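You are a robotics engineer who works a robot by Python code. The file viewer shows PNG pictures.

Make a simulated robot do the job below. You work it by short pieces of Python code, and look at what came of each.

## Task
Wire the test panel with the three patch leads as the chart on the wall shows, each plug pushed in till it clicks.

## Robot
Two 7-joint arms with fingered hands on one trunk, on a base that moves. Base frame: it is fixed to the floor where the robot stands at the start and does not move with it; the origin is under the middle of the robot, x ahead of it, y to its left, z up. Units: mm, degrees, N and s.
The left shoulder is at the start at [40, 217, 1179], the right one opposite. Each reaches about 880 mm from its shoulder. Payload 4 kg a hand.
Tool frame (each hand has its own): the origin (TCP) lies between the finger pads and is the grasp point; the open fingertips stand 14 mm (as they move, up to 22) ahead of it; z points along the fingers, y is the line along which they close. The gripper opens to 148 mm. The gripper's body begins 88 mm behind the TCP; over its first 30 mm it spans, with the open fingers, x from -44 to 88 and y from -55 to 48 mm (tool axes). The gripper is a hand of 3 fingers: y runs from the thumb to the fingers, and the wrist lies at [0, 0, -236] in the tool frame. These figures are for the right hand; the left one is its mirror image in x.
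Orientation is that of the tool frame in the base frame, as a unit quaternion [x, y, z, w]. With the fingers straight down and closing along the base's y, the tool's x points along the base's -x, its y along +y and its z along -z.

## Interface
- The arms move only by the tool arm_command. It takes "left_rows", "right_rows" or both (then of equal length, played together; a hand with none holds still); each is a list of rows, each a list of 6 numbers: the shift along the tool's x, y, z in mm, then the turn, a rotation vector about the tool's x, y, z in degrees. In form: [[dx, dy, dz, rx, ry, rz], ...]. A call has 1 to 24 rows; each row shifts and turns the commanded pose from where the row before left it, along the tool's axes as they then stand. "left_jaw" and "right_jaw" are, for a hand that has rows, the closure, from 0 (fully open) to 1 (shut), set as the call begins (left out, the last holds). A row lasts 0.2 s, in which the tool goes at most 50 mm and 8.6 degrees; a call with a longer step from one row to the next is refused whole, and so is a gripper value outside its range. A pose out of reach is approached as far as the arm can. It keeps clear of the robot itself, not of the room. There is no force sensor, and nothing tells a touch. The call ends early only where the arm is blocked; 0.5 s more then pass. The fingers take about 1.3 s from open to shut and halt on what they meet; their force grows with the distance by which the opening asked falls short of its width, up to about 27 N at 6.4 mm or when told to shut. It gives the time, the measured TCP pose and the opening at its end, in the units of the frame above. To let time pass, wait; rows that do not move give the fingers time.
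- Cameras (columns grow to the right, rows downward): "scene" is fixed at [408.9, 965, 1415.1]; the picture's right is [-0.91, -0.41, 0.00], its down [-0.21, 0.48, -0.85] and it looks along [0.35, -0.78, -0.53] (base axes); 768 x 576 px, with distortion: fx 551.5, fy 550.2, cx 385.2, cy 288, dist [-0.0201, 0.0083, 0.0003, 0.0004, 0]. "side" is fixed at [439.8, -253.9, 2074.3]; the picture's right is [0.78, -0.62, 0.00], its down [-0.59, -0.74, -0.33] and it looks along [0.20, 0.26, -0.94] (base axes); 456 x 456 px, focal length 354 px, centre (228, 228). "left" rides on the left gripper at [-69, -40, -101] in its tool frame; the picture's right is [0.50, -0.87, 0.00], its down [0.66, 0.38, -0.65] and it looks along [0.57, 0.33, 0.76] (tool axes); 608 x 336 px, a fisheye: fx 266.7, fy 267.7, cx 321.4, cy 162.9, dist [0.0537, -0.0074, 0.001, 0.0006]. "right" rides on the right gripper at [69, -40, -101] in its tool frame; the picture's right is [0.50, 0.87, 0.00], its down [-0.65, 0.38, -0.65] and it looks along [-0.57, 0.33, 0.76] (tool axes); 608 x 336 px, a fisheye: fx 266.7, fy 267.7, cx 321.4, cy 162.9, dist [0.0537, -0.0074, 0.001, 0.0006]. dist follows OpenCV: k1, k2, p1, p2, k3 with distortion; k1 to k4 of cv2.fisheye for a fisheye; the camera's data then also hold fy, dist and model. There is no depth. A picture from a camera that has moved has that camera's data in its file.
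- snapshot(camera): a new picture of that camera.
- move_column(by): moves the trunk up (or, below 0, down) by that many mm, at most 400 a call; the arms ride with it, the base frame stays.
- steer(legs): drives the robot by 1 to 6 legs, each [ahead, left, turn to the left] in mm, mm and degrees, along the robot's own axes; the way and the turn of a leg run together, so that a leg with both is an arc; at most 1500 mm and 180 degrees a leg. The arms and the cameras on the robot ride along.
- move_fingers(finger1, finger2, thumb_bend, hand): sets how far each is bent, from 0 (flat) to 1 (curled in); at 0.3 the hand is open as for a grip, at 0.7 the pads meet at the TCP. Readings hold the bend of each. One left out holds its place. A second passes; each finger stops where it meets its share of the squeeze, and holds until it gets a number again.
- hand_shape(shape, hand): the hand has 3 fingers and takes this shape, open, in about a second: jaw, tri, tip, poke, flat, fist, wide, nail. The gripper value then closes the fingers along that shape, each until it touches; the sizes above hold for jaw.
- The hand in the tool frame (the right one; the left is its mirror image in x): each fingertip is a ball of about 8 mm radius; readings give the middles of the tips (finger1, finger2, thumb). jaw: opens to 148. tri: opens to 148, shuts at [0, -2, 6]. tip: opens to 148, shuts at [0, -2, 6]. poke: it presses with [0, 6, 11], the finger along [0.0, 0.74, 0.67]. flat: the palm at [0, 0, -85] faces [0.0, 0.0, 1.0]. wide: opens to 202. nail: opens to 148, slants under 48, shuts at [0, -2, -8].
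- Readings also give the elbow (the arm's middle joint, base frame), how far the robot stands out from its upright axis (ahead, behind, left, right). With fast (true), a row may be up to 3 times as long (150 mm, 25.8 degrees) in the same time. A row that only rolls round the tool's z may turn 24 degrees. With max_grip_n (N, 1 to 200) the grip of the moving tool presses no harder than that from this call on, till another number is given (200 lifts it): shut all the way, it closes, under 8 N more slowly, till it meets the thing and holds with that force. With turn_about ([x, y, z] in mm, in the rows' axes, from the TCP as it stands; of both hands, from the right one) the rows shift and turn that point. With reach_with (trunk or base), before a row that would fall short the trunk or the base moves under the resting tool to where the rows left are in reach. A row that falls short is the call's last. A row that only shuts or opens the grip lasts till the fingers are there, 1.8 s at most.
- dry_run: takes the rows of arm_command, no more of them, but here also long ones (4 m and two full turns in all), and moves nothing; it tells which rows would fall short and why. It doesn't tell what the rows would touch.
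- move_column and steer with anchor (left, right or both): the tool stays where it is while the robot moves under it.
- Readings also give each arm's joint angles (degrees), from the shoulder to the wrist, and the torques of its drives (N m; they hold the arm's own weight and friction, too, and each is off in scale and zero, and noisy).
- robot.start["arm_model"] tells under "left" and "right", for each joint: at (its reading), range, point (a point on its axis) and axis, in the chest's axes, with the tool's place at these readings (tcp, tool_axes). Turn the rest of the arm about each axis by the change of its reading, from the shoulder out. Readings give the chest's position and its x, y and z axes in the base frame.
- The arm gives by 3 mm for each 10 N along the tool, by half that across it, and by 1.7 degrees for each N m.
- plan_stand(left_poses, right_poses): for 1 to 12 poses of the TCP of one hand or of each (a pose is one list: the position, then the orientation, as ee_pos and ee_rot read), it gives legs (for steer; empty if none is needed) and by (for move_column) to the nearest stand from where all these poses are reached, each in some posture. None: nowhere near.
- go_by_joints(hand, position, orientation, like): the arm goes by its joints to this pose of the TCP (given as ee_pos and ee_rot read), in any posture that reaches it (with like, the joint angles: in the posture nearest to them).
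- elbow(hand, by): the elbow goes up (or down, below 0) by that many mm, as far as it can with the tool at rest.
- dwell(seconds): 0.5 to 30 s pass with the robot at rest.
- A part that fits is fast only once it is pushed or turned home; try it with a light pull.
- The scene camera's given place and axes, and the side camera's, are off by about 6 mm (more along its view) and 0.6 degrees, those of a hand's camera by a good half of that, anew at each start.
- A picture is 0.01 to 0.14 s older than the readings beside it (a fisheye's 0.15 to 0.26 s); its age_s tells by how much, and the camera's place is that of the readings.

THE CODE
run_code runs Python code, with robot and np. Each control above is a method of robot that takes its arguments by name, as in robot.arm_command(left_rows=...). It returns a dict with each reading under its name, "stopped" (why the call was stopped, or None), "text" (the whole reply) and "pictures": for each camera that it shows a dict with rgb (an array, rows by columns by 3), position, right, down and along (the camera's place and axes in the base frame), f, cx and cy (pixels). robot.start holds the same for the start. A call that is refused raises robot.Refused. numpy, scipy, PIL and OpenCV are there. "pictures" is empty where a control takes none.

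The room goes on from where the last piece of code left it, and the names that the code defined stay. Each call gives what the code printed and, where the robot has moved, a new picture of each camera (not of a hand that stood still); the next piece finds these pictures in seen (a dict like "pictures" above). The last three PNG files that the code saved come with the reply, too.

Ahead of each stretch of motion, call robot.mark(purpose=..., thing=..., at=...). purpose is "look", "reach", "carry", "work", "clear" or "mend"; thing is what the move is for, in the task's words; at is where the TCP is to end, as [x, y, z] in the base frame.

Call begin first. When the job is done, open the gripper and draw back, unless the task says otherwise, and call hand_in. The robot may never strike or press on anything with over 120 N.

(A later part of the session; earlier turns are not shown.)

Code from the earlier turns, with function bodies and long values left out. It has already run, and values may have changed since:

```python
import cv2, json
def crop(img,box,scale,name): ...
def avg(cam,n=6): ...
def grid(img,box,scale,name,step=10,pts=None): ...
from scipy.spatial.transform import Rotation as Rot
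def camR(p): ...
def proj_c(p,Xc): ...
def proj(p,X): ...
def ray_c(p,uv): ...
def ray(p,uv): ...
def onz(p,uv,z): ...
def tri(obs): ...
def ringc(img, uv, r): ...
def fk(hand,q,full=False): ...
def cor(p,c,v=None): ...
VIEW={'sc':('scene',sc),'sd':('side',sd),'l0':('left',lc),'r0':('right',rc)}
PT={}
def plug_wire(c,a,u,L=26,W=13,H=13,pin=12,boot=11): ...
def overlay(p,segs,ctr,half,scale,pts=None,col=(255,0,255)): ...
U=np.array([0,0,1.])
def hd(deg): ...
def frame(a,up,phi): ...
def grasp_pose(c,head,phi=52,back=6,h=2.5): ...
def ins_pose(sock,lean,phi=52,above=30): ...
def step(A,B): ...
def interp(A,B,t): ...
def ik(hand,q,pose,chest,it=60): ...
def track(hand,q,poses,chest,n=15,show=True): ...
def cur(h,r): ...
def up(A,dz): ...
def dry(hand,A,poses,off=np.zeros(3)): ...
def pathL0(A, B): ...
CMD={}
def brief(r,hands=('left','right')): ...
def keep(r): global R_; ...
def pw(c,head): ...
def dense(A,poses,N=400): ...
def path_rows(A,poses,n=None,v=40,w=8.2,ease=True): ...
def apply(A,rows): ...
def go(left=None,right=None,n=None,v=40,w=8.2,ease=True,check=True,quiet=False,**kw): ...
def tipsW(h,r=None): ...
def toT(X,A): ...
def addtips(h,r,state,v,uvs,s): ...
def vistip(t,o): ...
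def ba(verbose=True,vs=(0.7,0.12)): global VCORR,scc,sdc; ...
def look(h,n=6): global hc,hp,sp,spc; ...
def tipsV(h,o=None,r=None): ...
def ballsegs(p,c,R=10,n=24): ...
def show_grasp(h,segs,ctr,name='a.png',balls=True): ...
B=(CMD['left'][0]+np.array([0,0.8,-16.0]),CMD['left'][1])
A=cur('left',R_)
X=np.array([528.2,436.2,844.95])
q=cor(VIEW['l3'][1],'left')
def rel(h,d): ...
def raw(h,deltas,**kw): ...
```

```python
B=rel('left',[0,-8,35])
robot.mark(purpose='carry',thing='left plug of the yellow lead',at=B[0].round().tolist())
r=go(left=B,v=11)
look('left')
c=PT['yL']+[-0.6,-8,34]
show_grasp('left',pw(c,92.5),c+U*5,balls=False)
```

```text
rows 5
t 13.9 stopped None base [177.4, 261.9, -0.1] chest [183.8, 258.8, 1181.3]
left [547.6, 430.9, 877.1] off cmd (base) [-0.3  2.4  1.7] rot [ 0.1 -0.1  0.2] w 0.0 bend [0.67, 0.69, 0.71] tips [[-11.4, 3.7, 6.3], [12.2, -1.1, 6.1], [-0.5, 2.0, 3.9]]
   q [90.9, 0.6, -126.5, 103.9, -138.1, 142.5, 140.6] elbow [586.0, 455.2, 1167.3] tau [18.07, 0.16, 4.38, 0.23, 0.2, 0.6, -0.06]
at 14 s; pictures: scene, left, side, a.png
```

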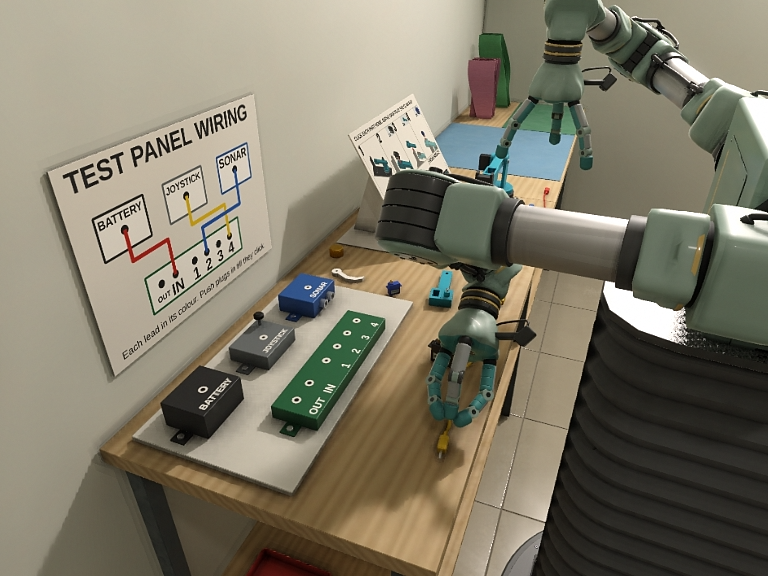

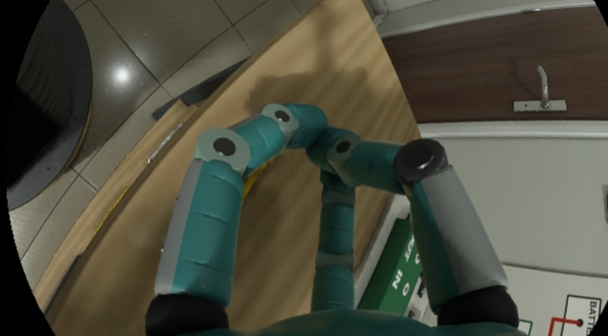

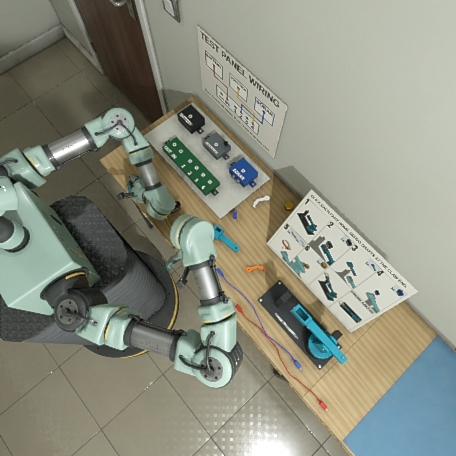

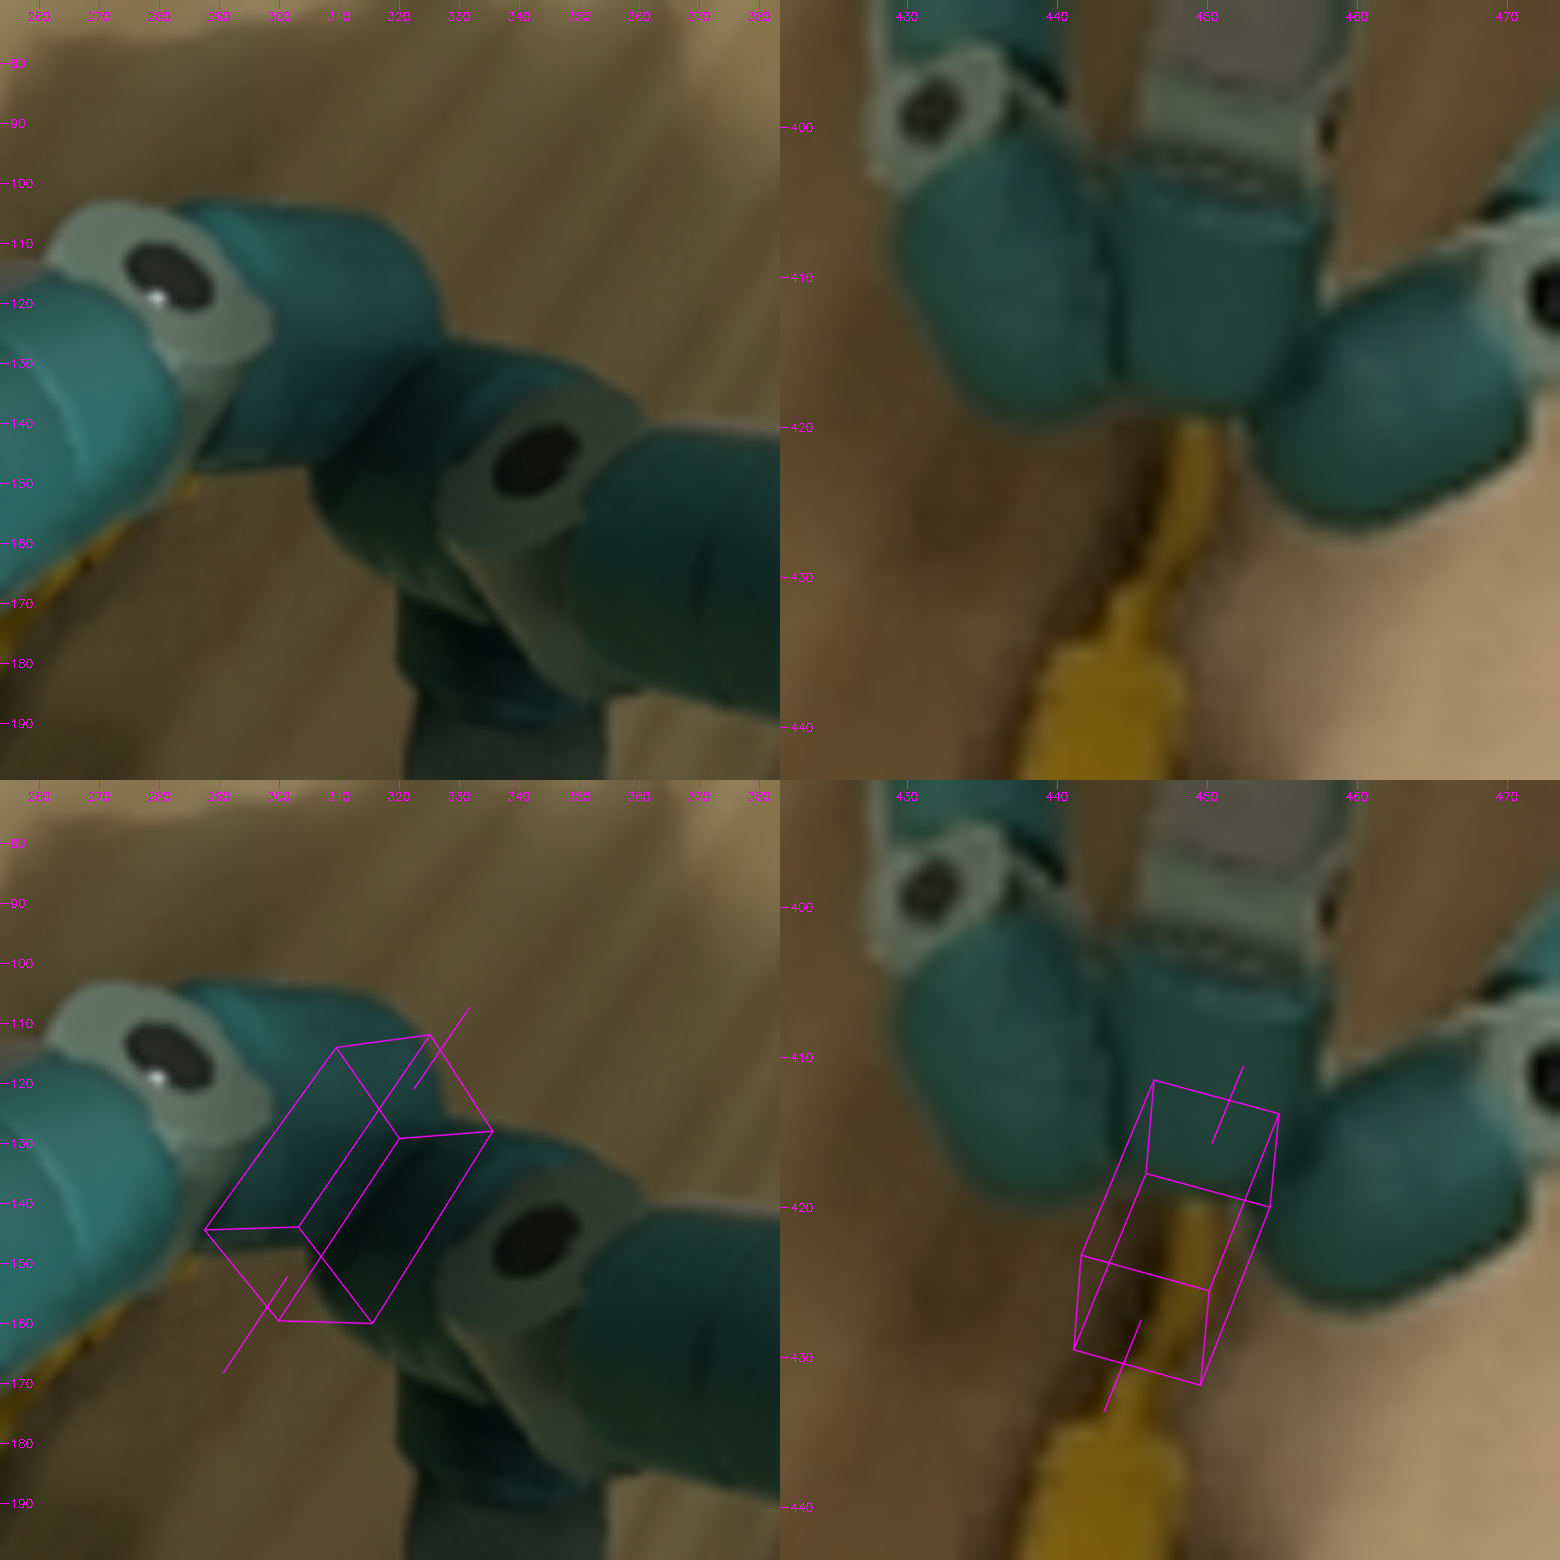

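```python
gcmd=(CMD['left'][0]+np.array([0.6,8,-35]),CMD['left'][1])
B=(gcmd[0]+np.array([0.8,-1,16]),gcmd[1])
robot.mark(purpose='mend',thing='left plug of the yellow lead',at=gcmd[0].round().tolist())
r=go(left=B,v=8,left_jaw=0.83)
look('left')
show_grasp('left',pw(PT['yL'],92.5),PT['yL']+U*5,balls=False)
```

```text
rows 4
t 15.3 stopped None base [177.4, 261.9, -0.1] chest [183.8, 258.9, 1181.3]
left [548.6, 436.8, 858.1] off cmd (base) [-0.7  1.3  1.7] rot [ 0.1 -0.1  0.2] w 25.2 bend [0.63, 0.63, 0.63] tips [[-18.1, 10.7, 6.2], [16.4, 9.4, 5.5], [-0.4, -20.4, 5.8]]
   q [88.6, 1.1, -127.8, 102.6, -139.5, 141.0, 141.3] elbow [583.3, 455.4, 1153.7] tau [17.67, 0.46, 4.61, 0.51, 0.13, 0.58, 0.02]
at 15 s; pictures: scene, left, side, a.png
```

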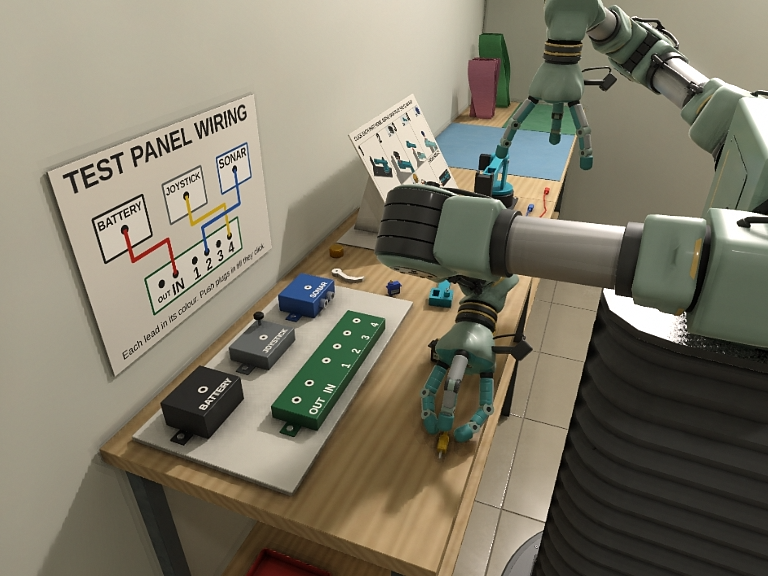

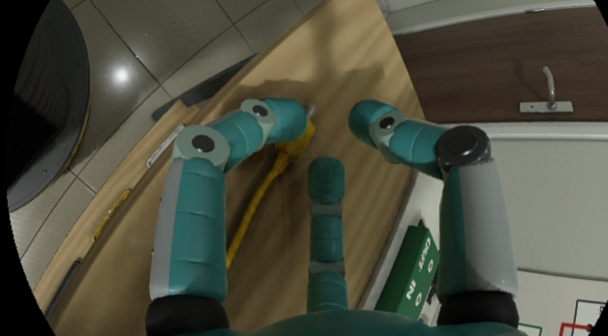

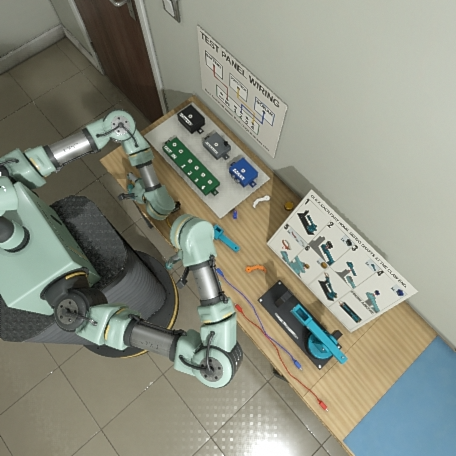

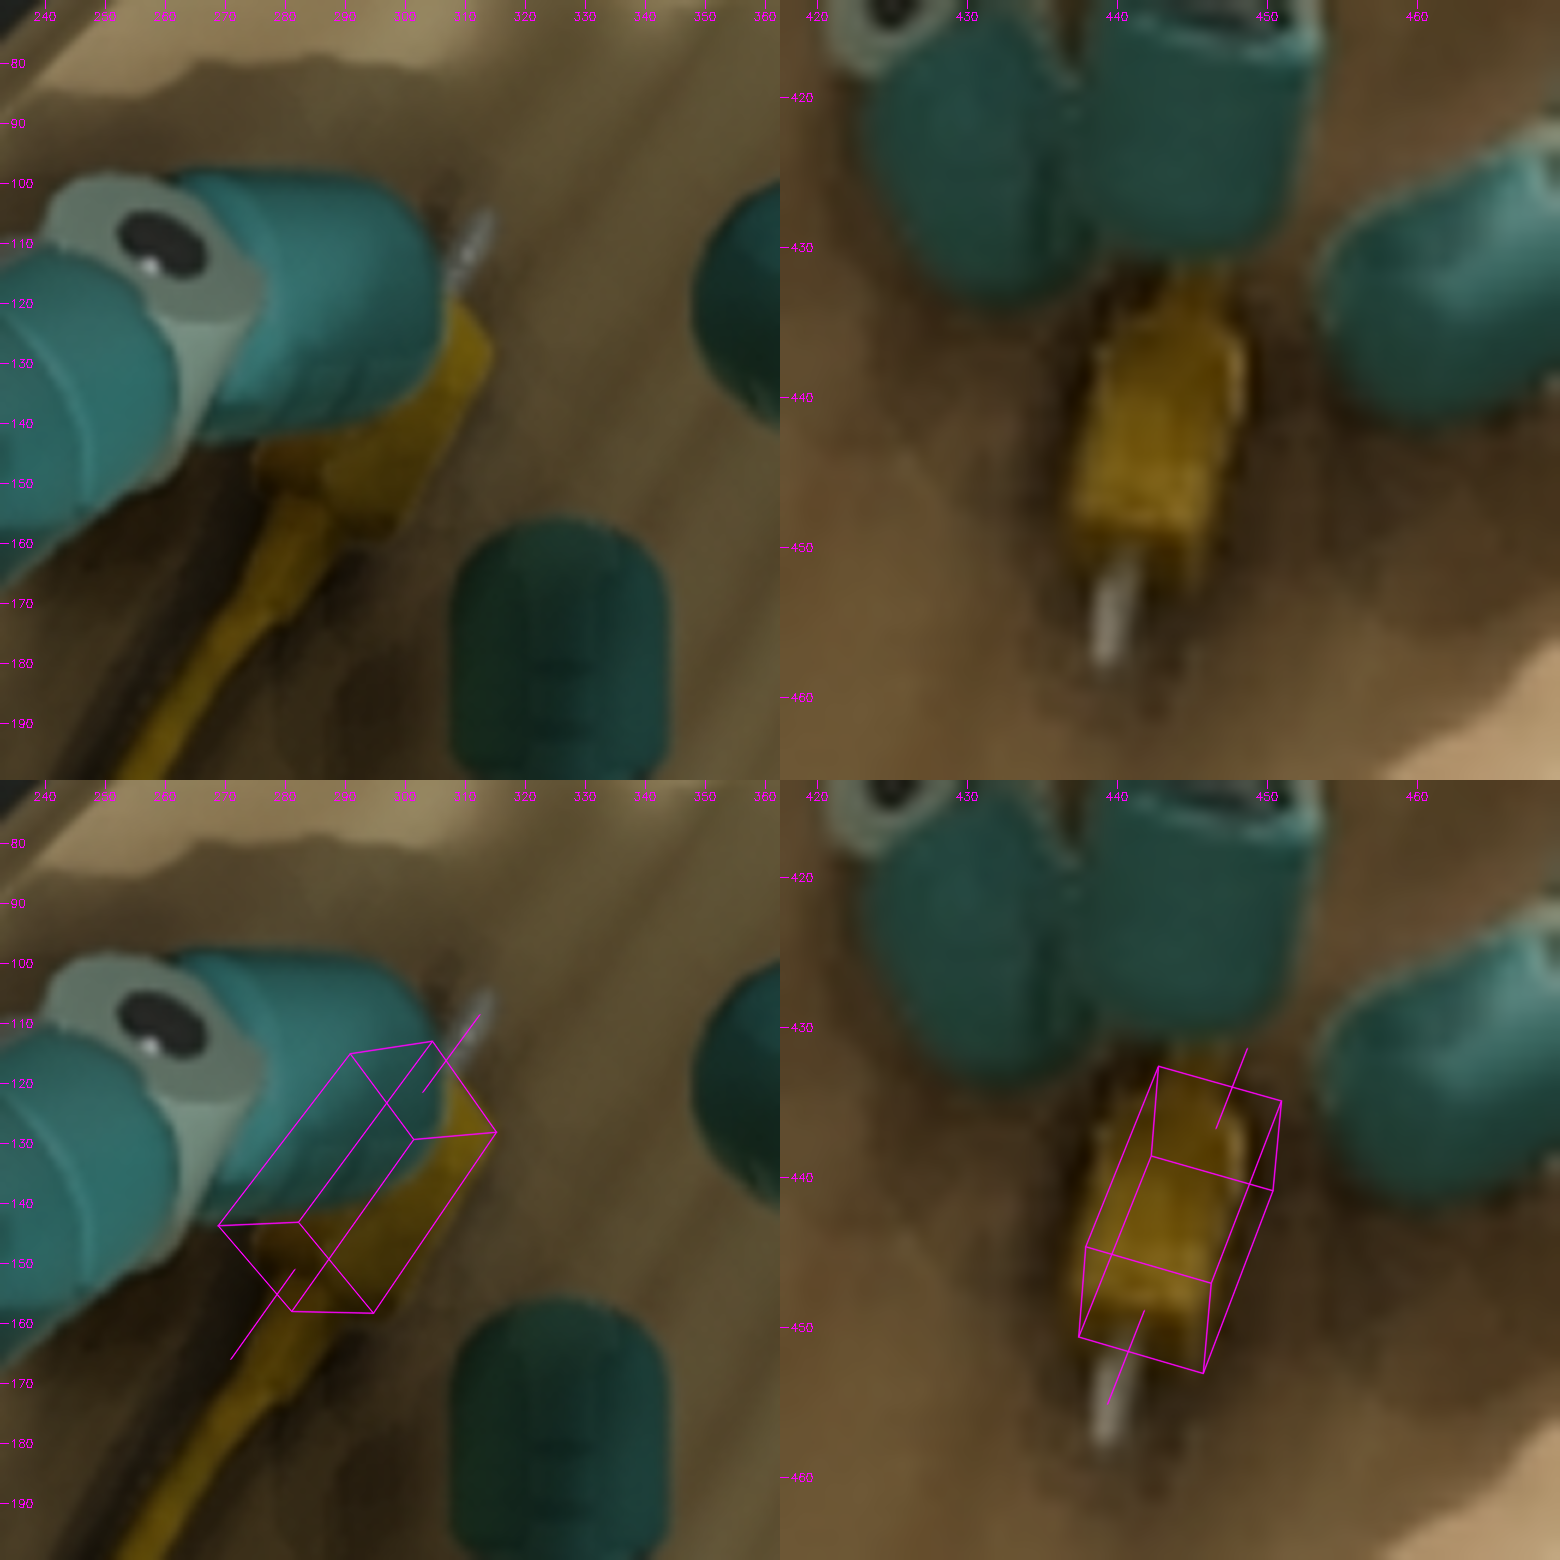

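```python
A=cur('left',R_)
res_={}
for k,a,b in [('f1 tip',(460.7,434.6),(285.5,118.3)),('f2 tip',(432.4,427.1),(325.8,173.5)),('pin tip',(439.0,457.6),(313.7,105.3))]:
    X,res=tri([(spc,np.array(a)),(hc,np.array(b))]); res_[k]=X; print(k,X,'cmd',toT(X,CMD['left'])[0],np.round(res,1).tolist())
pt=onz(hc,(313.7,105.3),826.4); be=onz(hc,(277,171.5),826.4); print(pt,be,np.linalg.norm(pt-be),np.degrees(np.arctan2(*(pt-be)[1::-1])))
print(onz(spc,(439,457.6),826.4),onz(spc,(440.7,451),826.4),onz(spc,(443.9,434.8),832.4),onz(spc,(441,448.3),832.4))
hh=np.degrees(np.arctan2(*(pt-be)[1::-1])); c=pt-hd(hh)*26
def pw(c,head): return plug_wire(c,hd(head),U,24,12,12,14,11)
show_grasp('left',pw(c,hh),c+U*5,balls=False); print(c)
```

```text
f1 tip [528.78 436.92 843.28] cmd [-20.45   9.85   8.94] [[-0.5, -0.4], [-1.2, -1.5]]
f2 tip [569.8  438.33 842.52] cmd [20.58 10.7   9.02] [[-0.5, -0.6], [-1.2, -1.6]]
pin tip [546.54 472.95 825.64] cmd [-1.14  6.15 48.16] [[-0.2, -0.1], [-0.3, -0.4]]
[546.47 472.31 826.4 ] [554.45 423.63 826.4 ] 49.33652291891694 99.31346261361124
[546.05 473.74 826.4 ] [547.72 461.75 826.4 ] [551.77 437.05 832.4 ] [547.47 462.27 832.4 ]
[550.68 446.66 826.4 ]
at 15 s; pictures: a.png
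```

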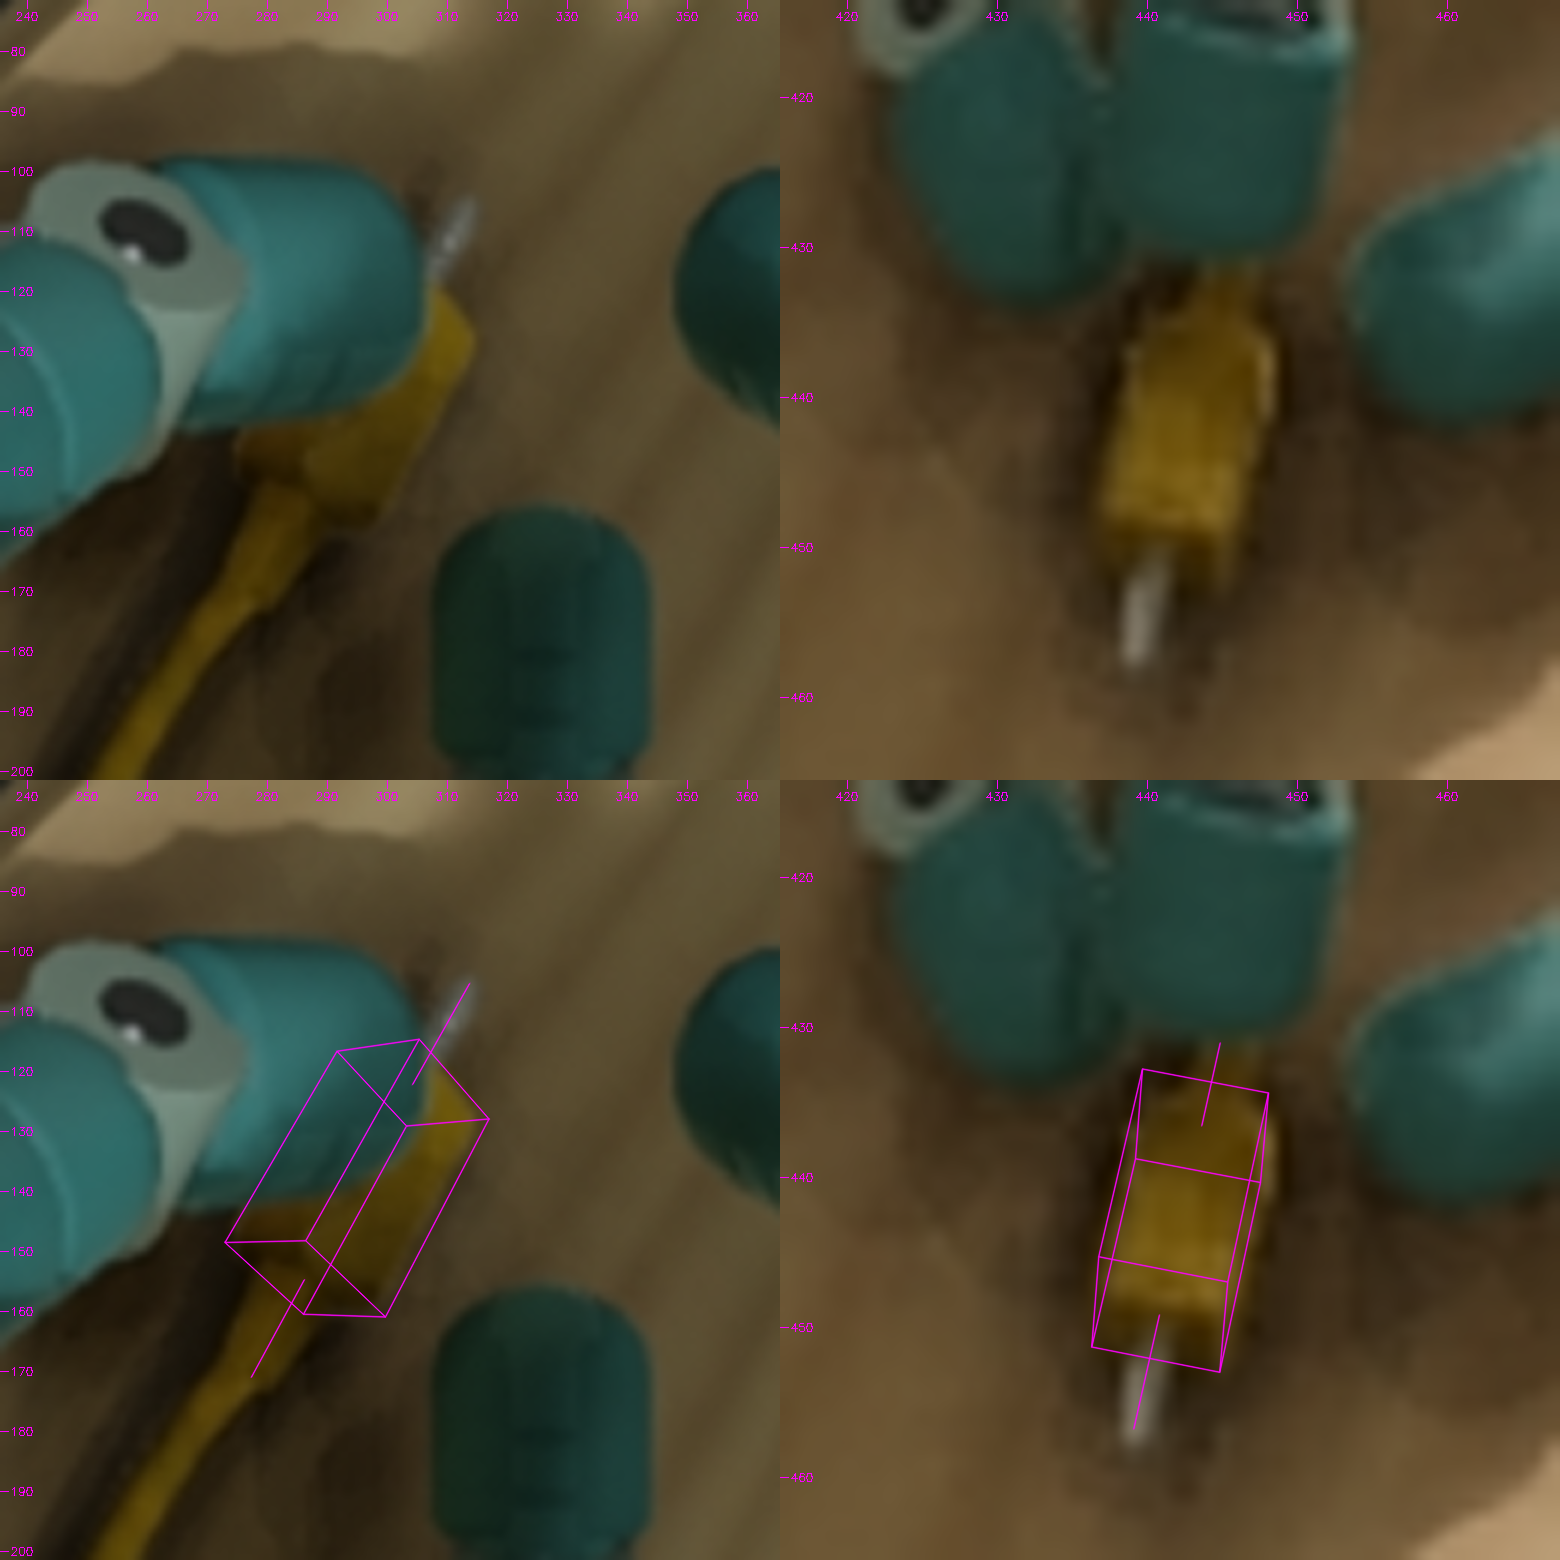

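```python
def turn_about(A,pt,rv):
    Rm=Rot.from_rotvec(np.radians(rv)).as_matrix(); return pt+Rm@(A[0]-pt),Rm@A[1]
Pw=(res_['f1 tip']+res_['f2 tip'])/2
B=turn_about(CMD['left'],Pw,[0,0,5]); B1=(B[0]+np.array([2.0,3.3,-5]),B[1]); B=(B[0]+np.array([2.0,3.3,-19]),B[1])
prev=hp
robot.mark(purpose='mend',thing='left plug of the yellow lead',at=B[0].round().tolist())
r=go(left=[B1,B],v=7)
look('left')
c=np.array([550.4,448.2,826.3])
def pw(c,head): return plug_wire(c,hd(head),U,24,11,11,12.5,12)
show_grasp('left',pw(c,99.3),c+U*5,balls=False)
def shift(a,b,box):
    x0,y0,x1,y1=box
    ga=cv2.cvtColor(a[y0:y1,x0:x1],cv2.COLOR_RGB2GRAY).astype(np.float32); gb=cv2.cvtColor(b[y0-8:y1+8,x0-8:x1+8],cv2.COLOR_RGB2GRAY).astype(np.float32)
    ga=cv2.resize(ga,None,fx=5,fy=5,interpolation=cv2.INTER_CUBIC); gb=cv2.resize(gb,None,fx=5,fy=5,interpolation=cv2.INTER_CUBIC)
    m=cv2.matchTemplate(gb,ga,cv2.TM_CCOEFF_NORMED); _,mx,_,l=cv2.minMaxLoc(m); return np.array(l)/5-8,round(mx,2)
print('finger1 cap shift in the hand picture',shift(prev['rgb'],hp['rgb'],(248,101,272,120)))
```

```text
rows 4
t 16.4 stopped None base [177.4, 261.9, -0.1] chest [183.6, 258.7, 1181.3]
left [549.9, 439.2, 839.3] off cmd (base) [-1.6  0.4  1.9] rot [ 0.3 -0.  -0.1] w 25.3 bend [0.64, 0.64, 0.63] tips [[-17.9, 8.9, 4.9], [16.3, 9.2, 4.9], [-0.4, -20.4, 5.8]]
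   q [86.0, 1.8, -127.9, 97.2, -138.7, 140.4, 141.2] elbow [583.9, 462.1, 1135.1] tau [16.98, -0.69, 4.45, 0.39, -0.05, 0.16, 0.04]
finger1 cap shift in the hand picture (array([ 0.2, -0.2]), 1.0)
at 16 s; pictures: scene, left, side, a.png
```

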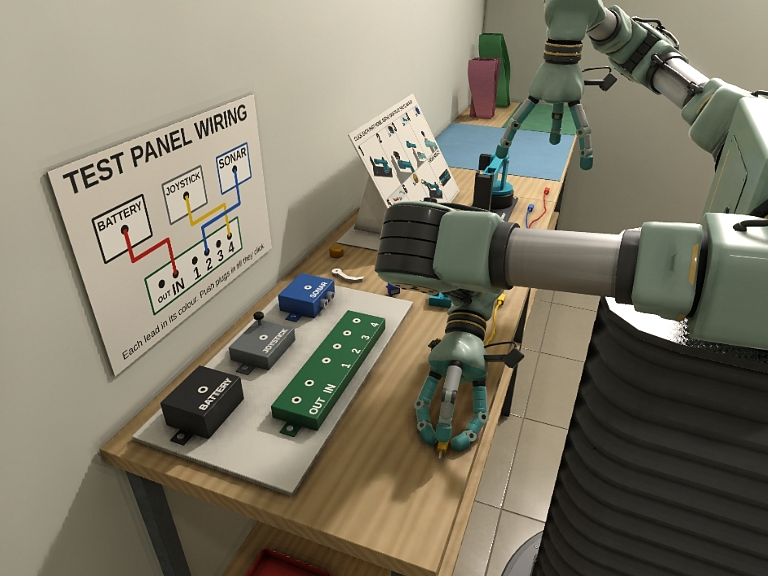

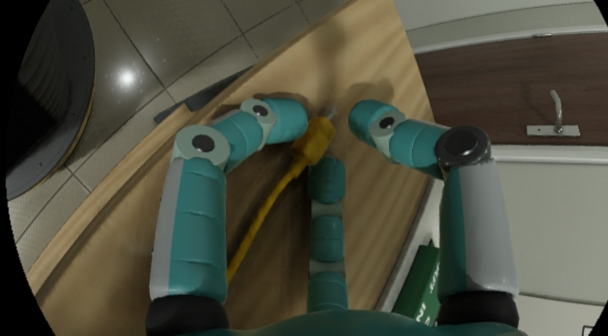

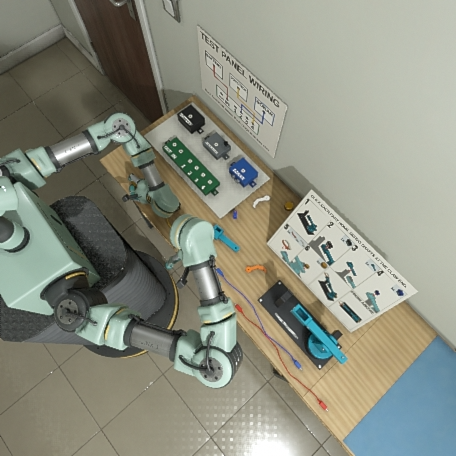

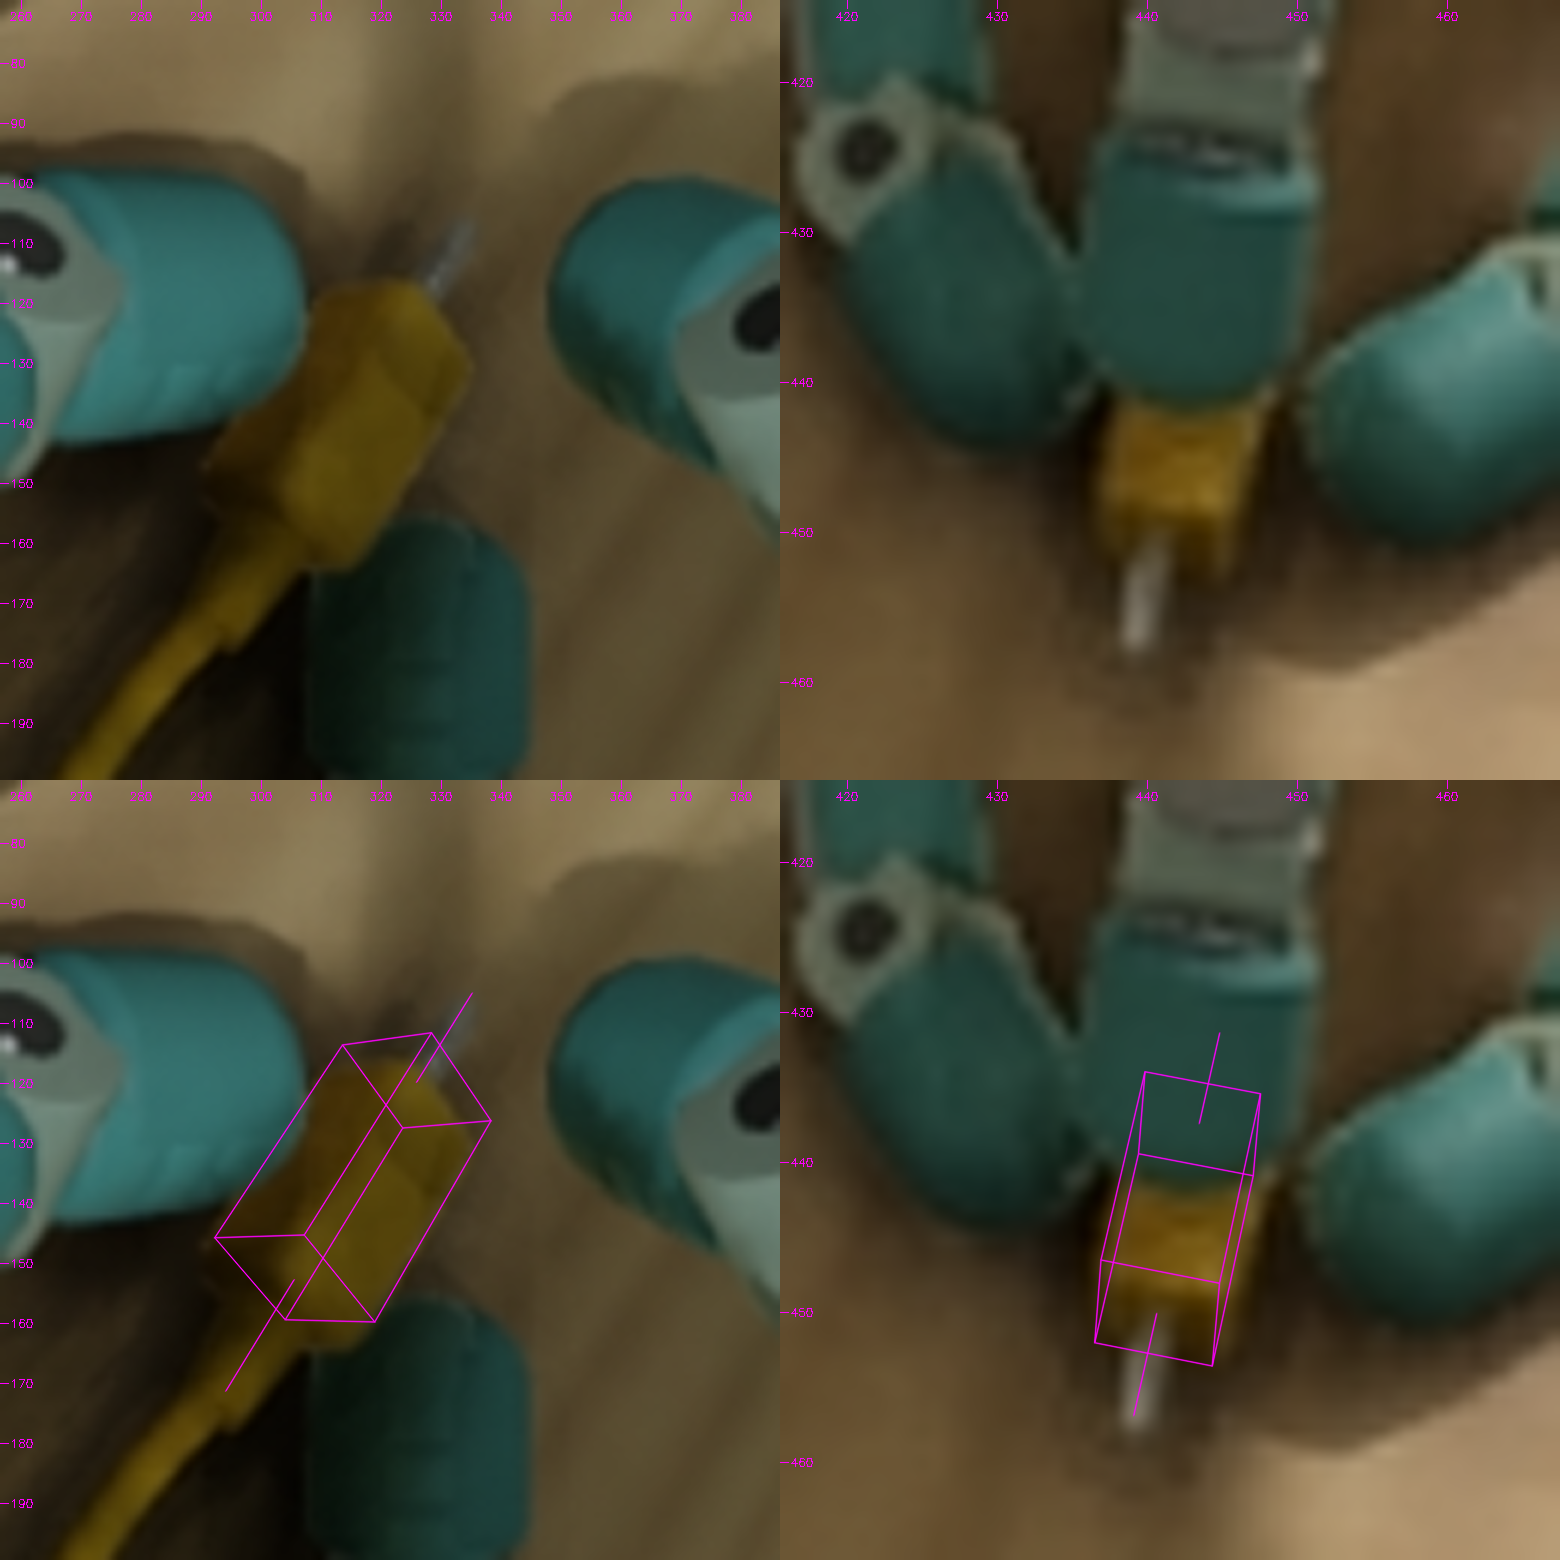

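```python
r=keep(robot.move_fingers(finger1=0.68,finger2=0.68,thumb_bend=0.68,hand='left')); brief(r,['left'])
look('left')
show_grasp('left',pw(c,99.3),c+U*5,balls=False)
```

```text
t 17.2 stopped None base [177.4, 261.9, -0.1] chest [183.8, 258.9, 1181.3]
left [549.6, 439.7, 839.2] off cmd (base) [-1.9  0.9  1.8] rot [ 0.3 -0.  -0.1] w 7.8 bend [0.66, 0.66, 0.68] tips [[-12.7, 6.5, 6.7], [13.0, 7.3, 6.7], [0.3, -11.9, 5.6]]
   q [85.9, 1.8, -127.9, 97.3, -138.8, 140.3, 141.3] elbow [583.9, 462.1, 1135.1] tau [18.31, 0.23, 4.71, 0.5, 0.14, 0.64, -0.02]
at 17 s; pictures: scene, left, side, a.png
```

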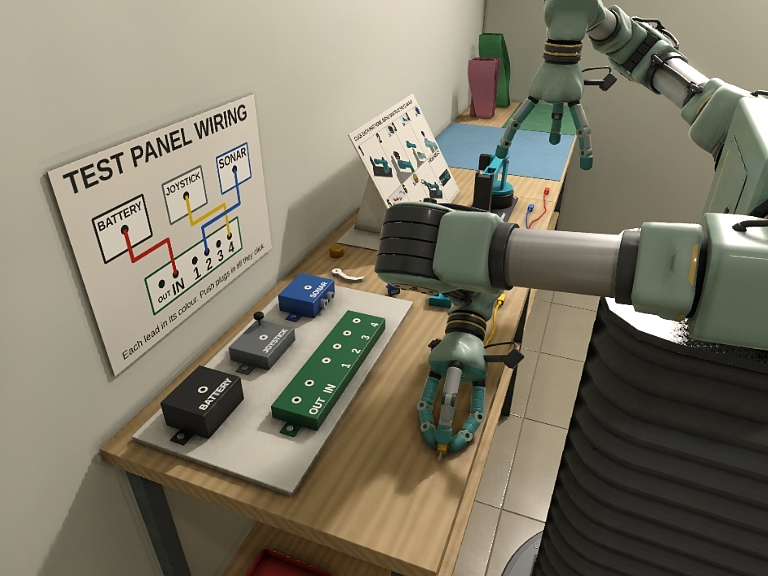

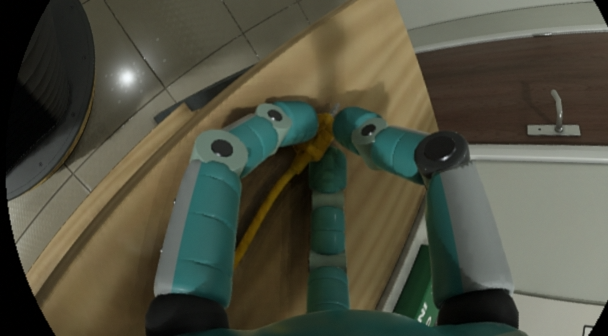

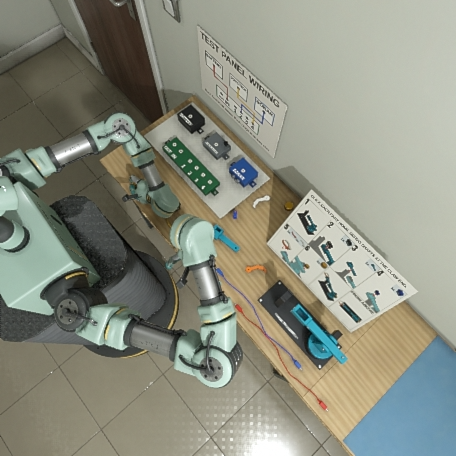

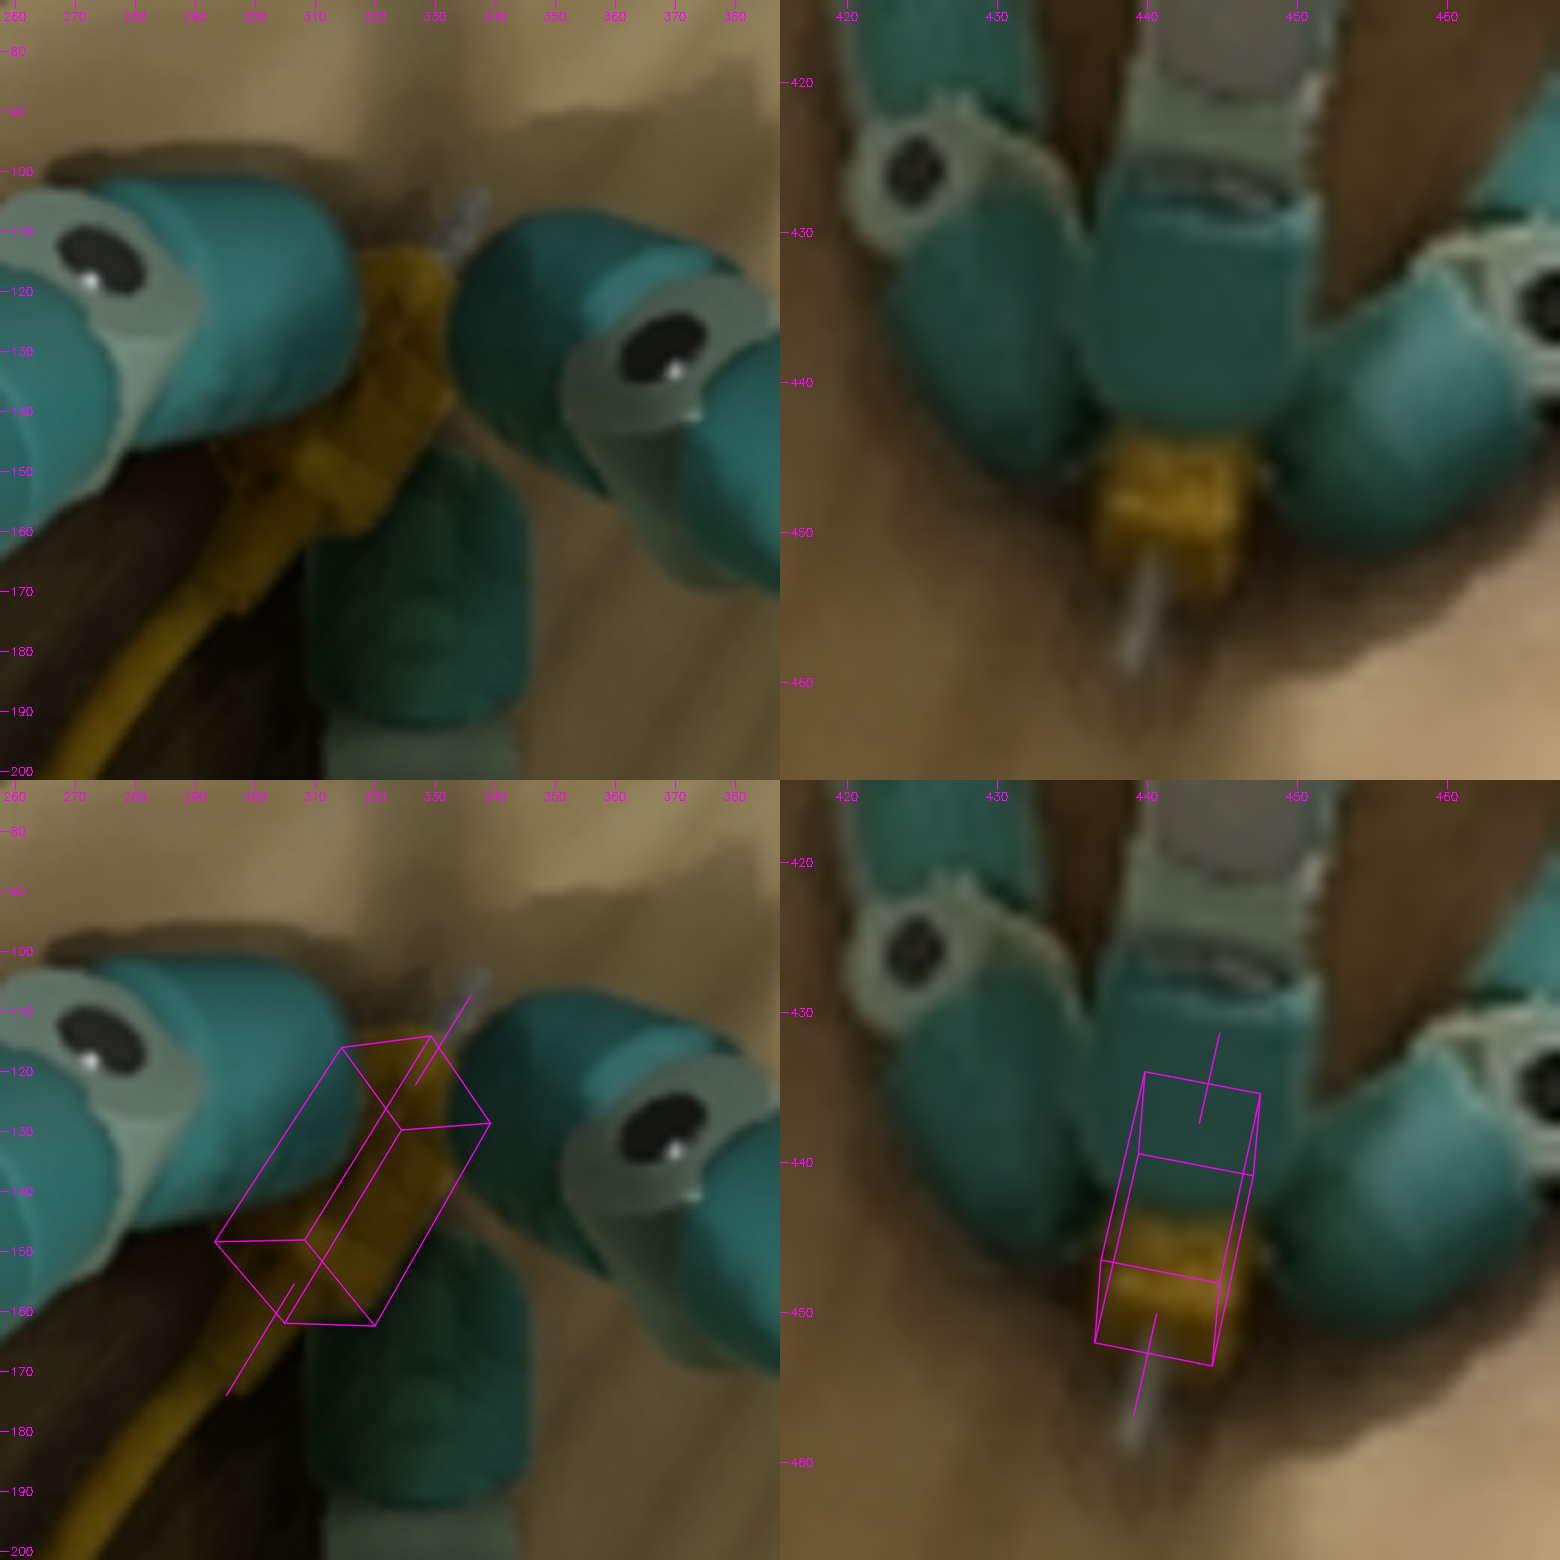

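```python
B=rel('left',[1,-8,30])
robot.mark(purpose='carry',thing='left plug of the yellow lead',at=B[0].round().tolist())
r=go(left=B,v=10)
look('left')
c2=c+[0,2,0]+[1,-8,30]
show_grasp('left',pw(c2,97.5),c2+U*5,balls=False)
```

```text
rows 5
t 18.8 stopped None base [177.4, 261.9, -0.1] chest [183.8, 258.9, 1181.3]
left [551.4, 432.1, 869.5] off cmd (base) [-1.1  1.3  2.1] rot [ 0.2  0.  -0.2] w 7.8 bend [0.66, 0.66, 0.68] tips [[-12.7, 6.5, 6.7], [13.0, 7.3, 6.7], [0.3, -11.9, 5.6]]
   q [89.8, 1.3, -126.6, 99.3, -136.5, 142.2, 140.2] elbow [585.9, 458.7, 1163.8] tau [18.64, -0.42, 4.48, 0.05, 0.21, 0.6, -0.06]
at 19 s; pictures: scene, left, side, a.png
```

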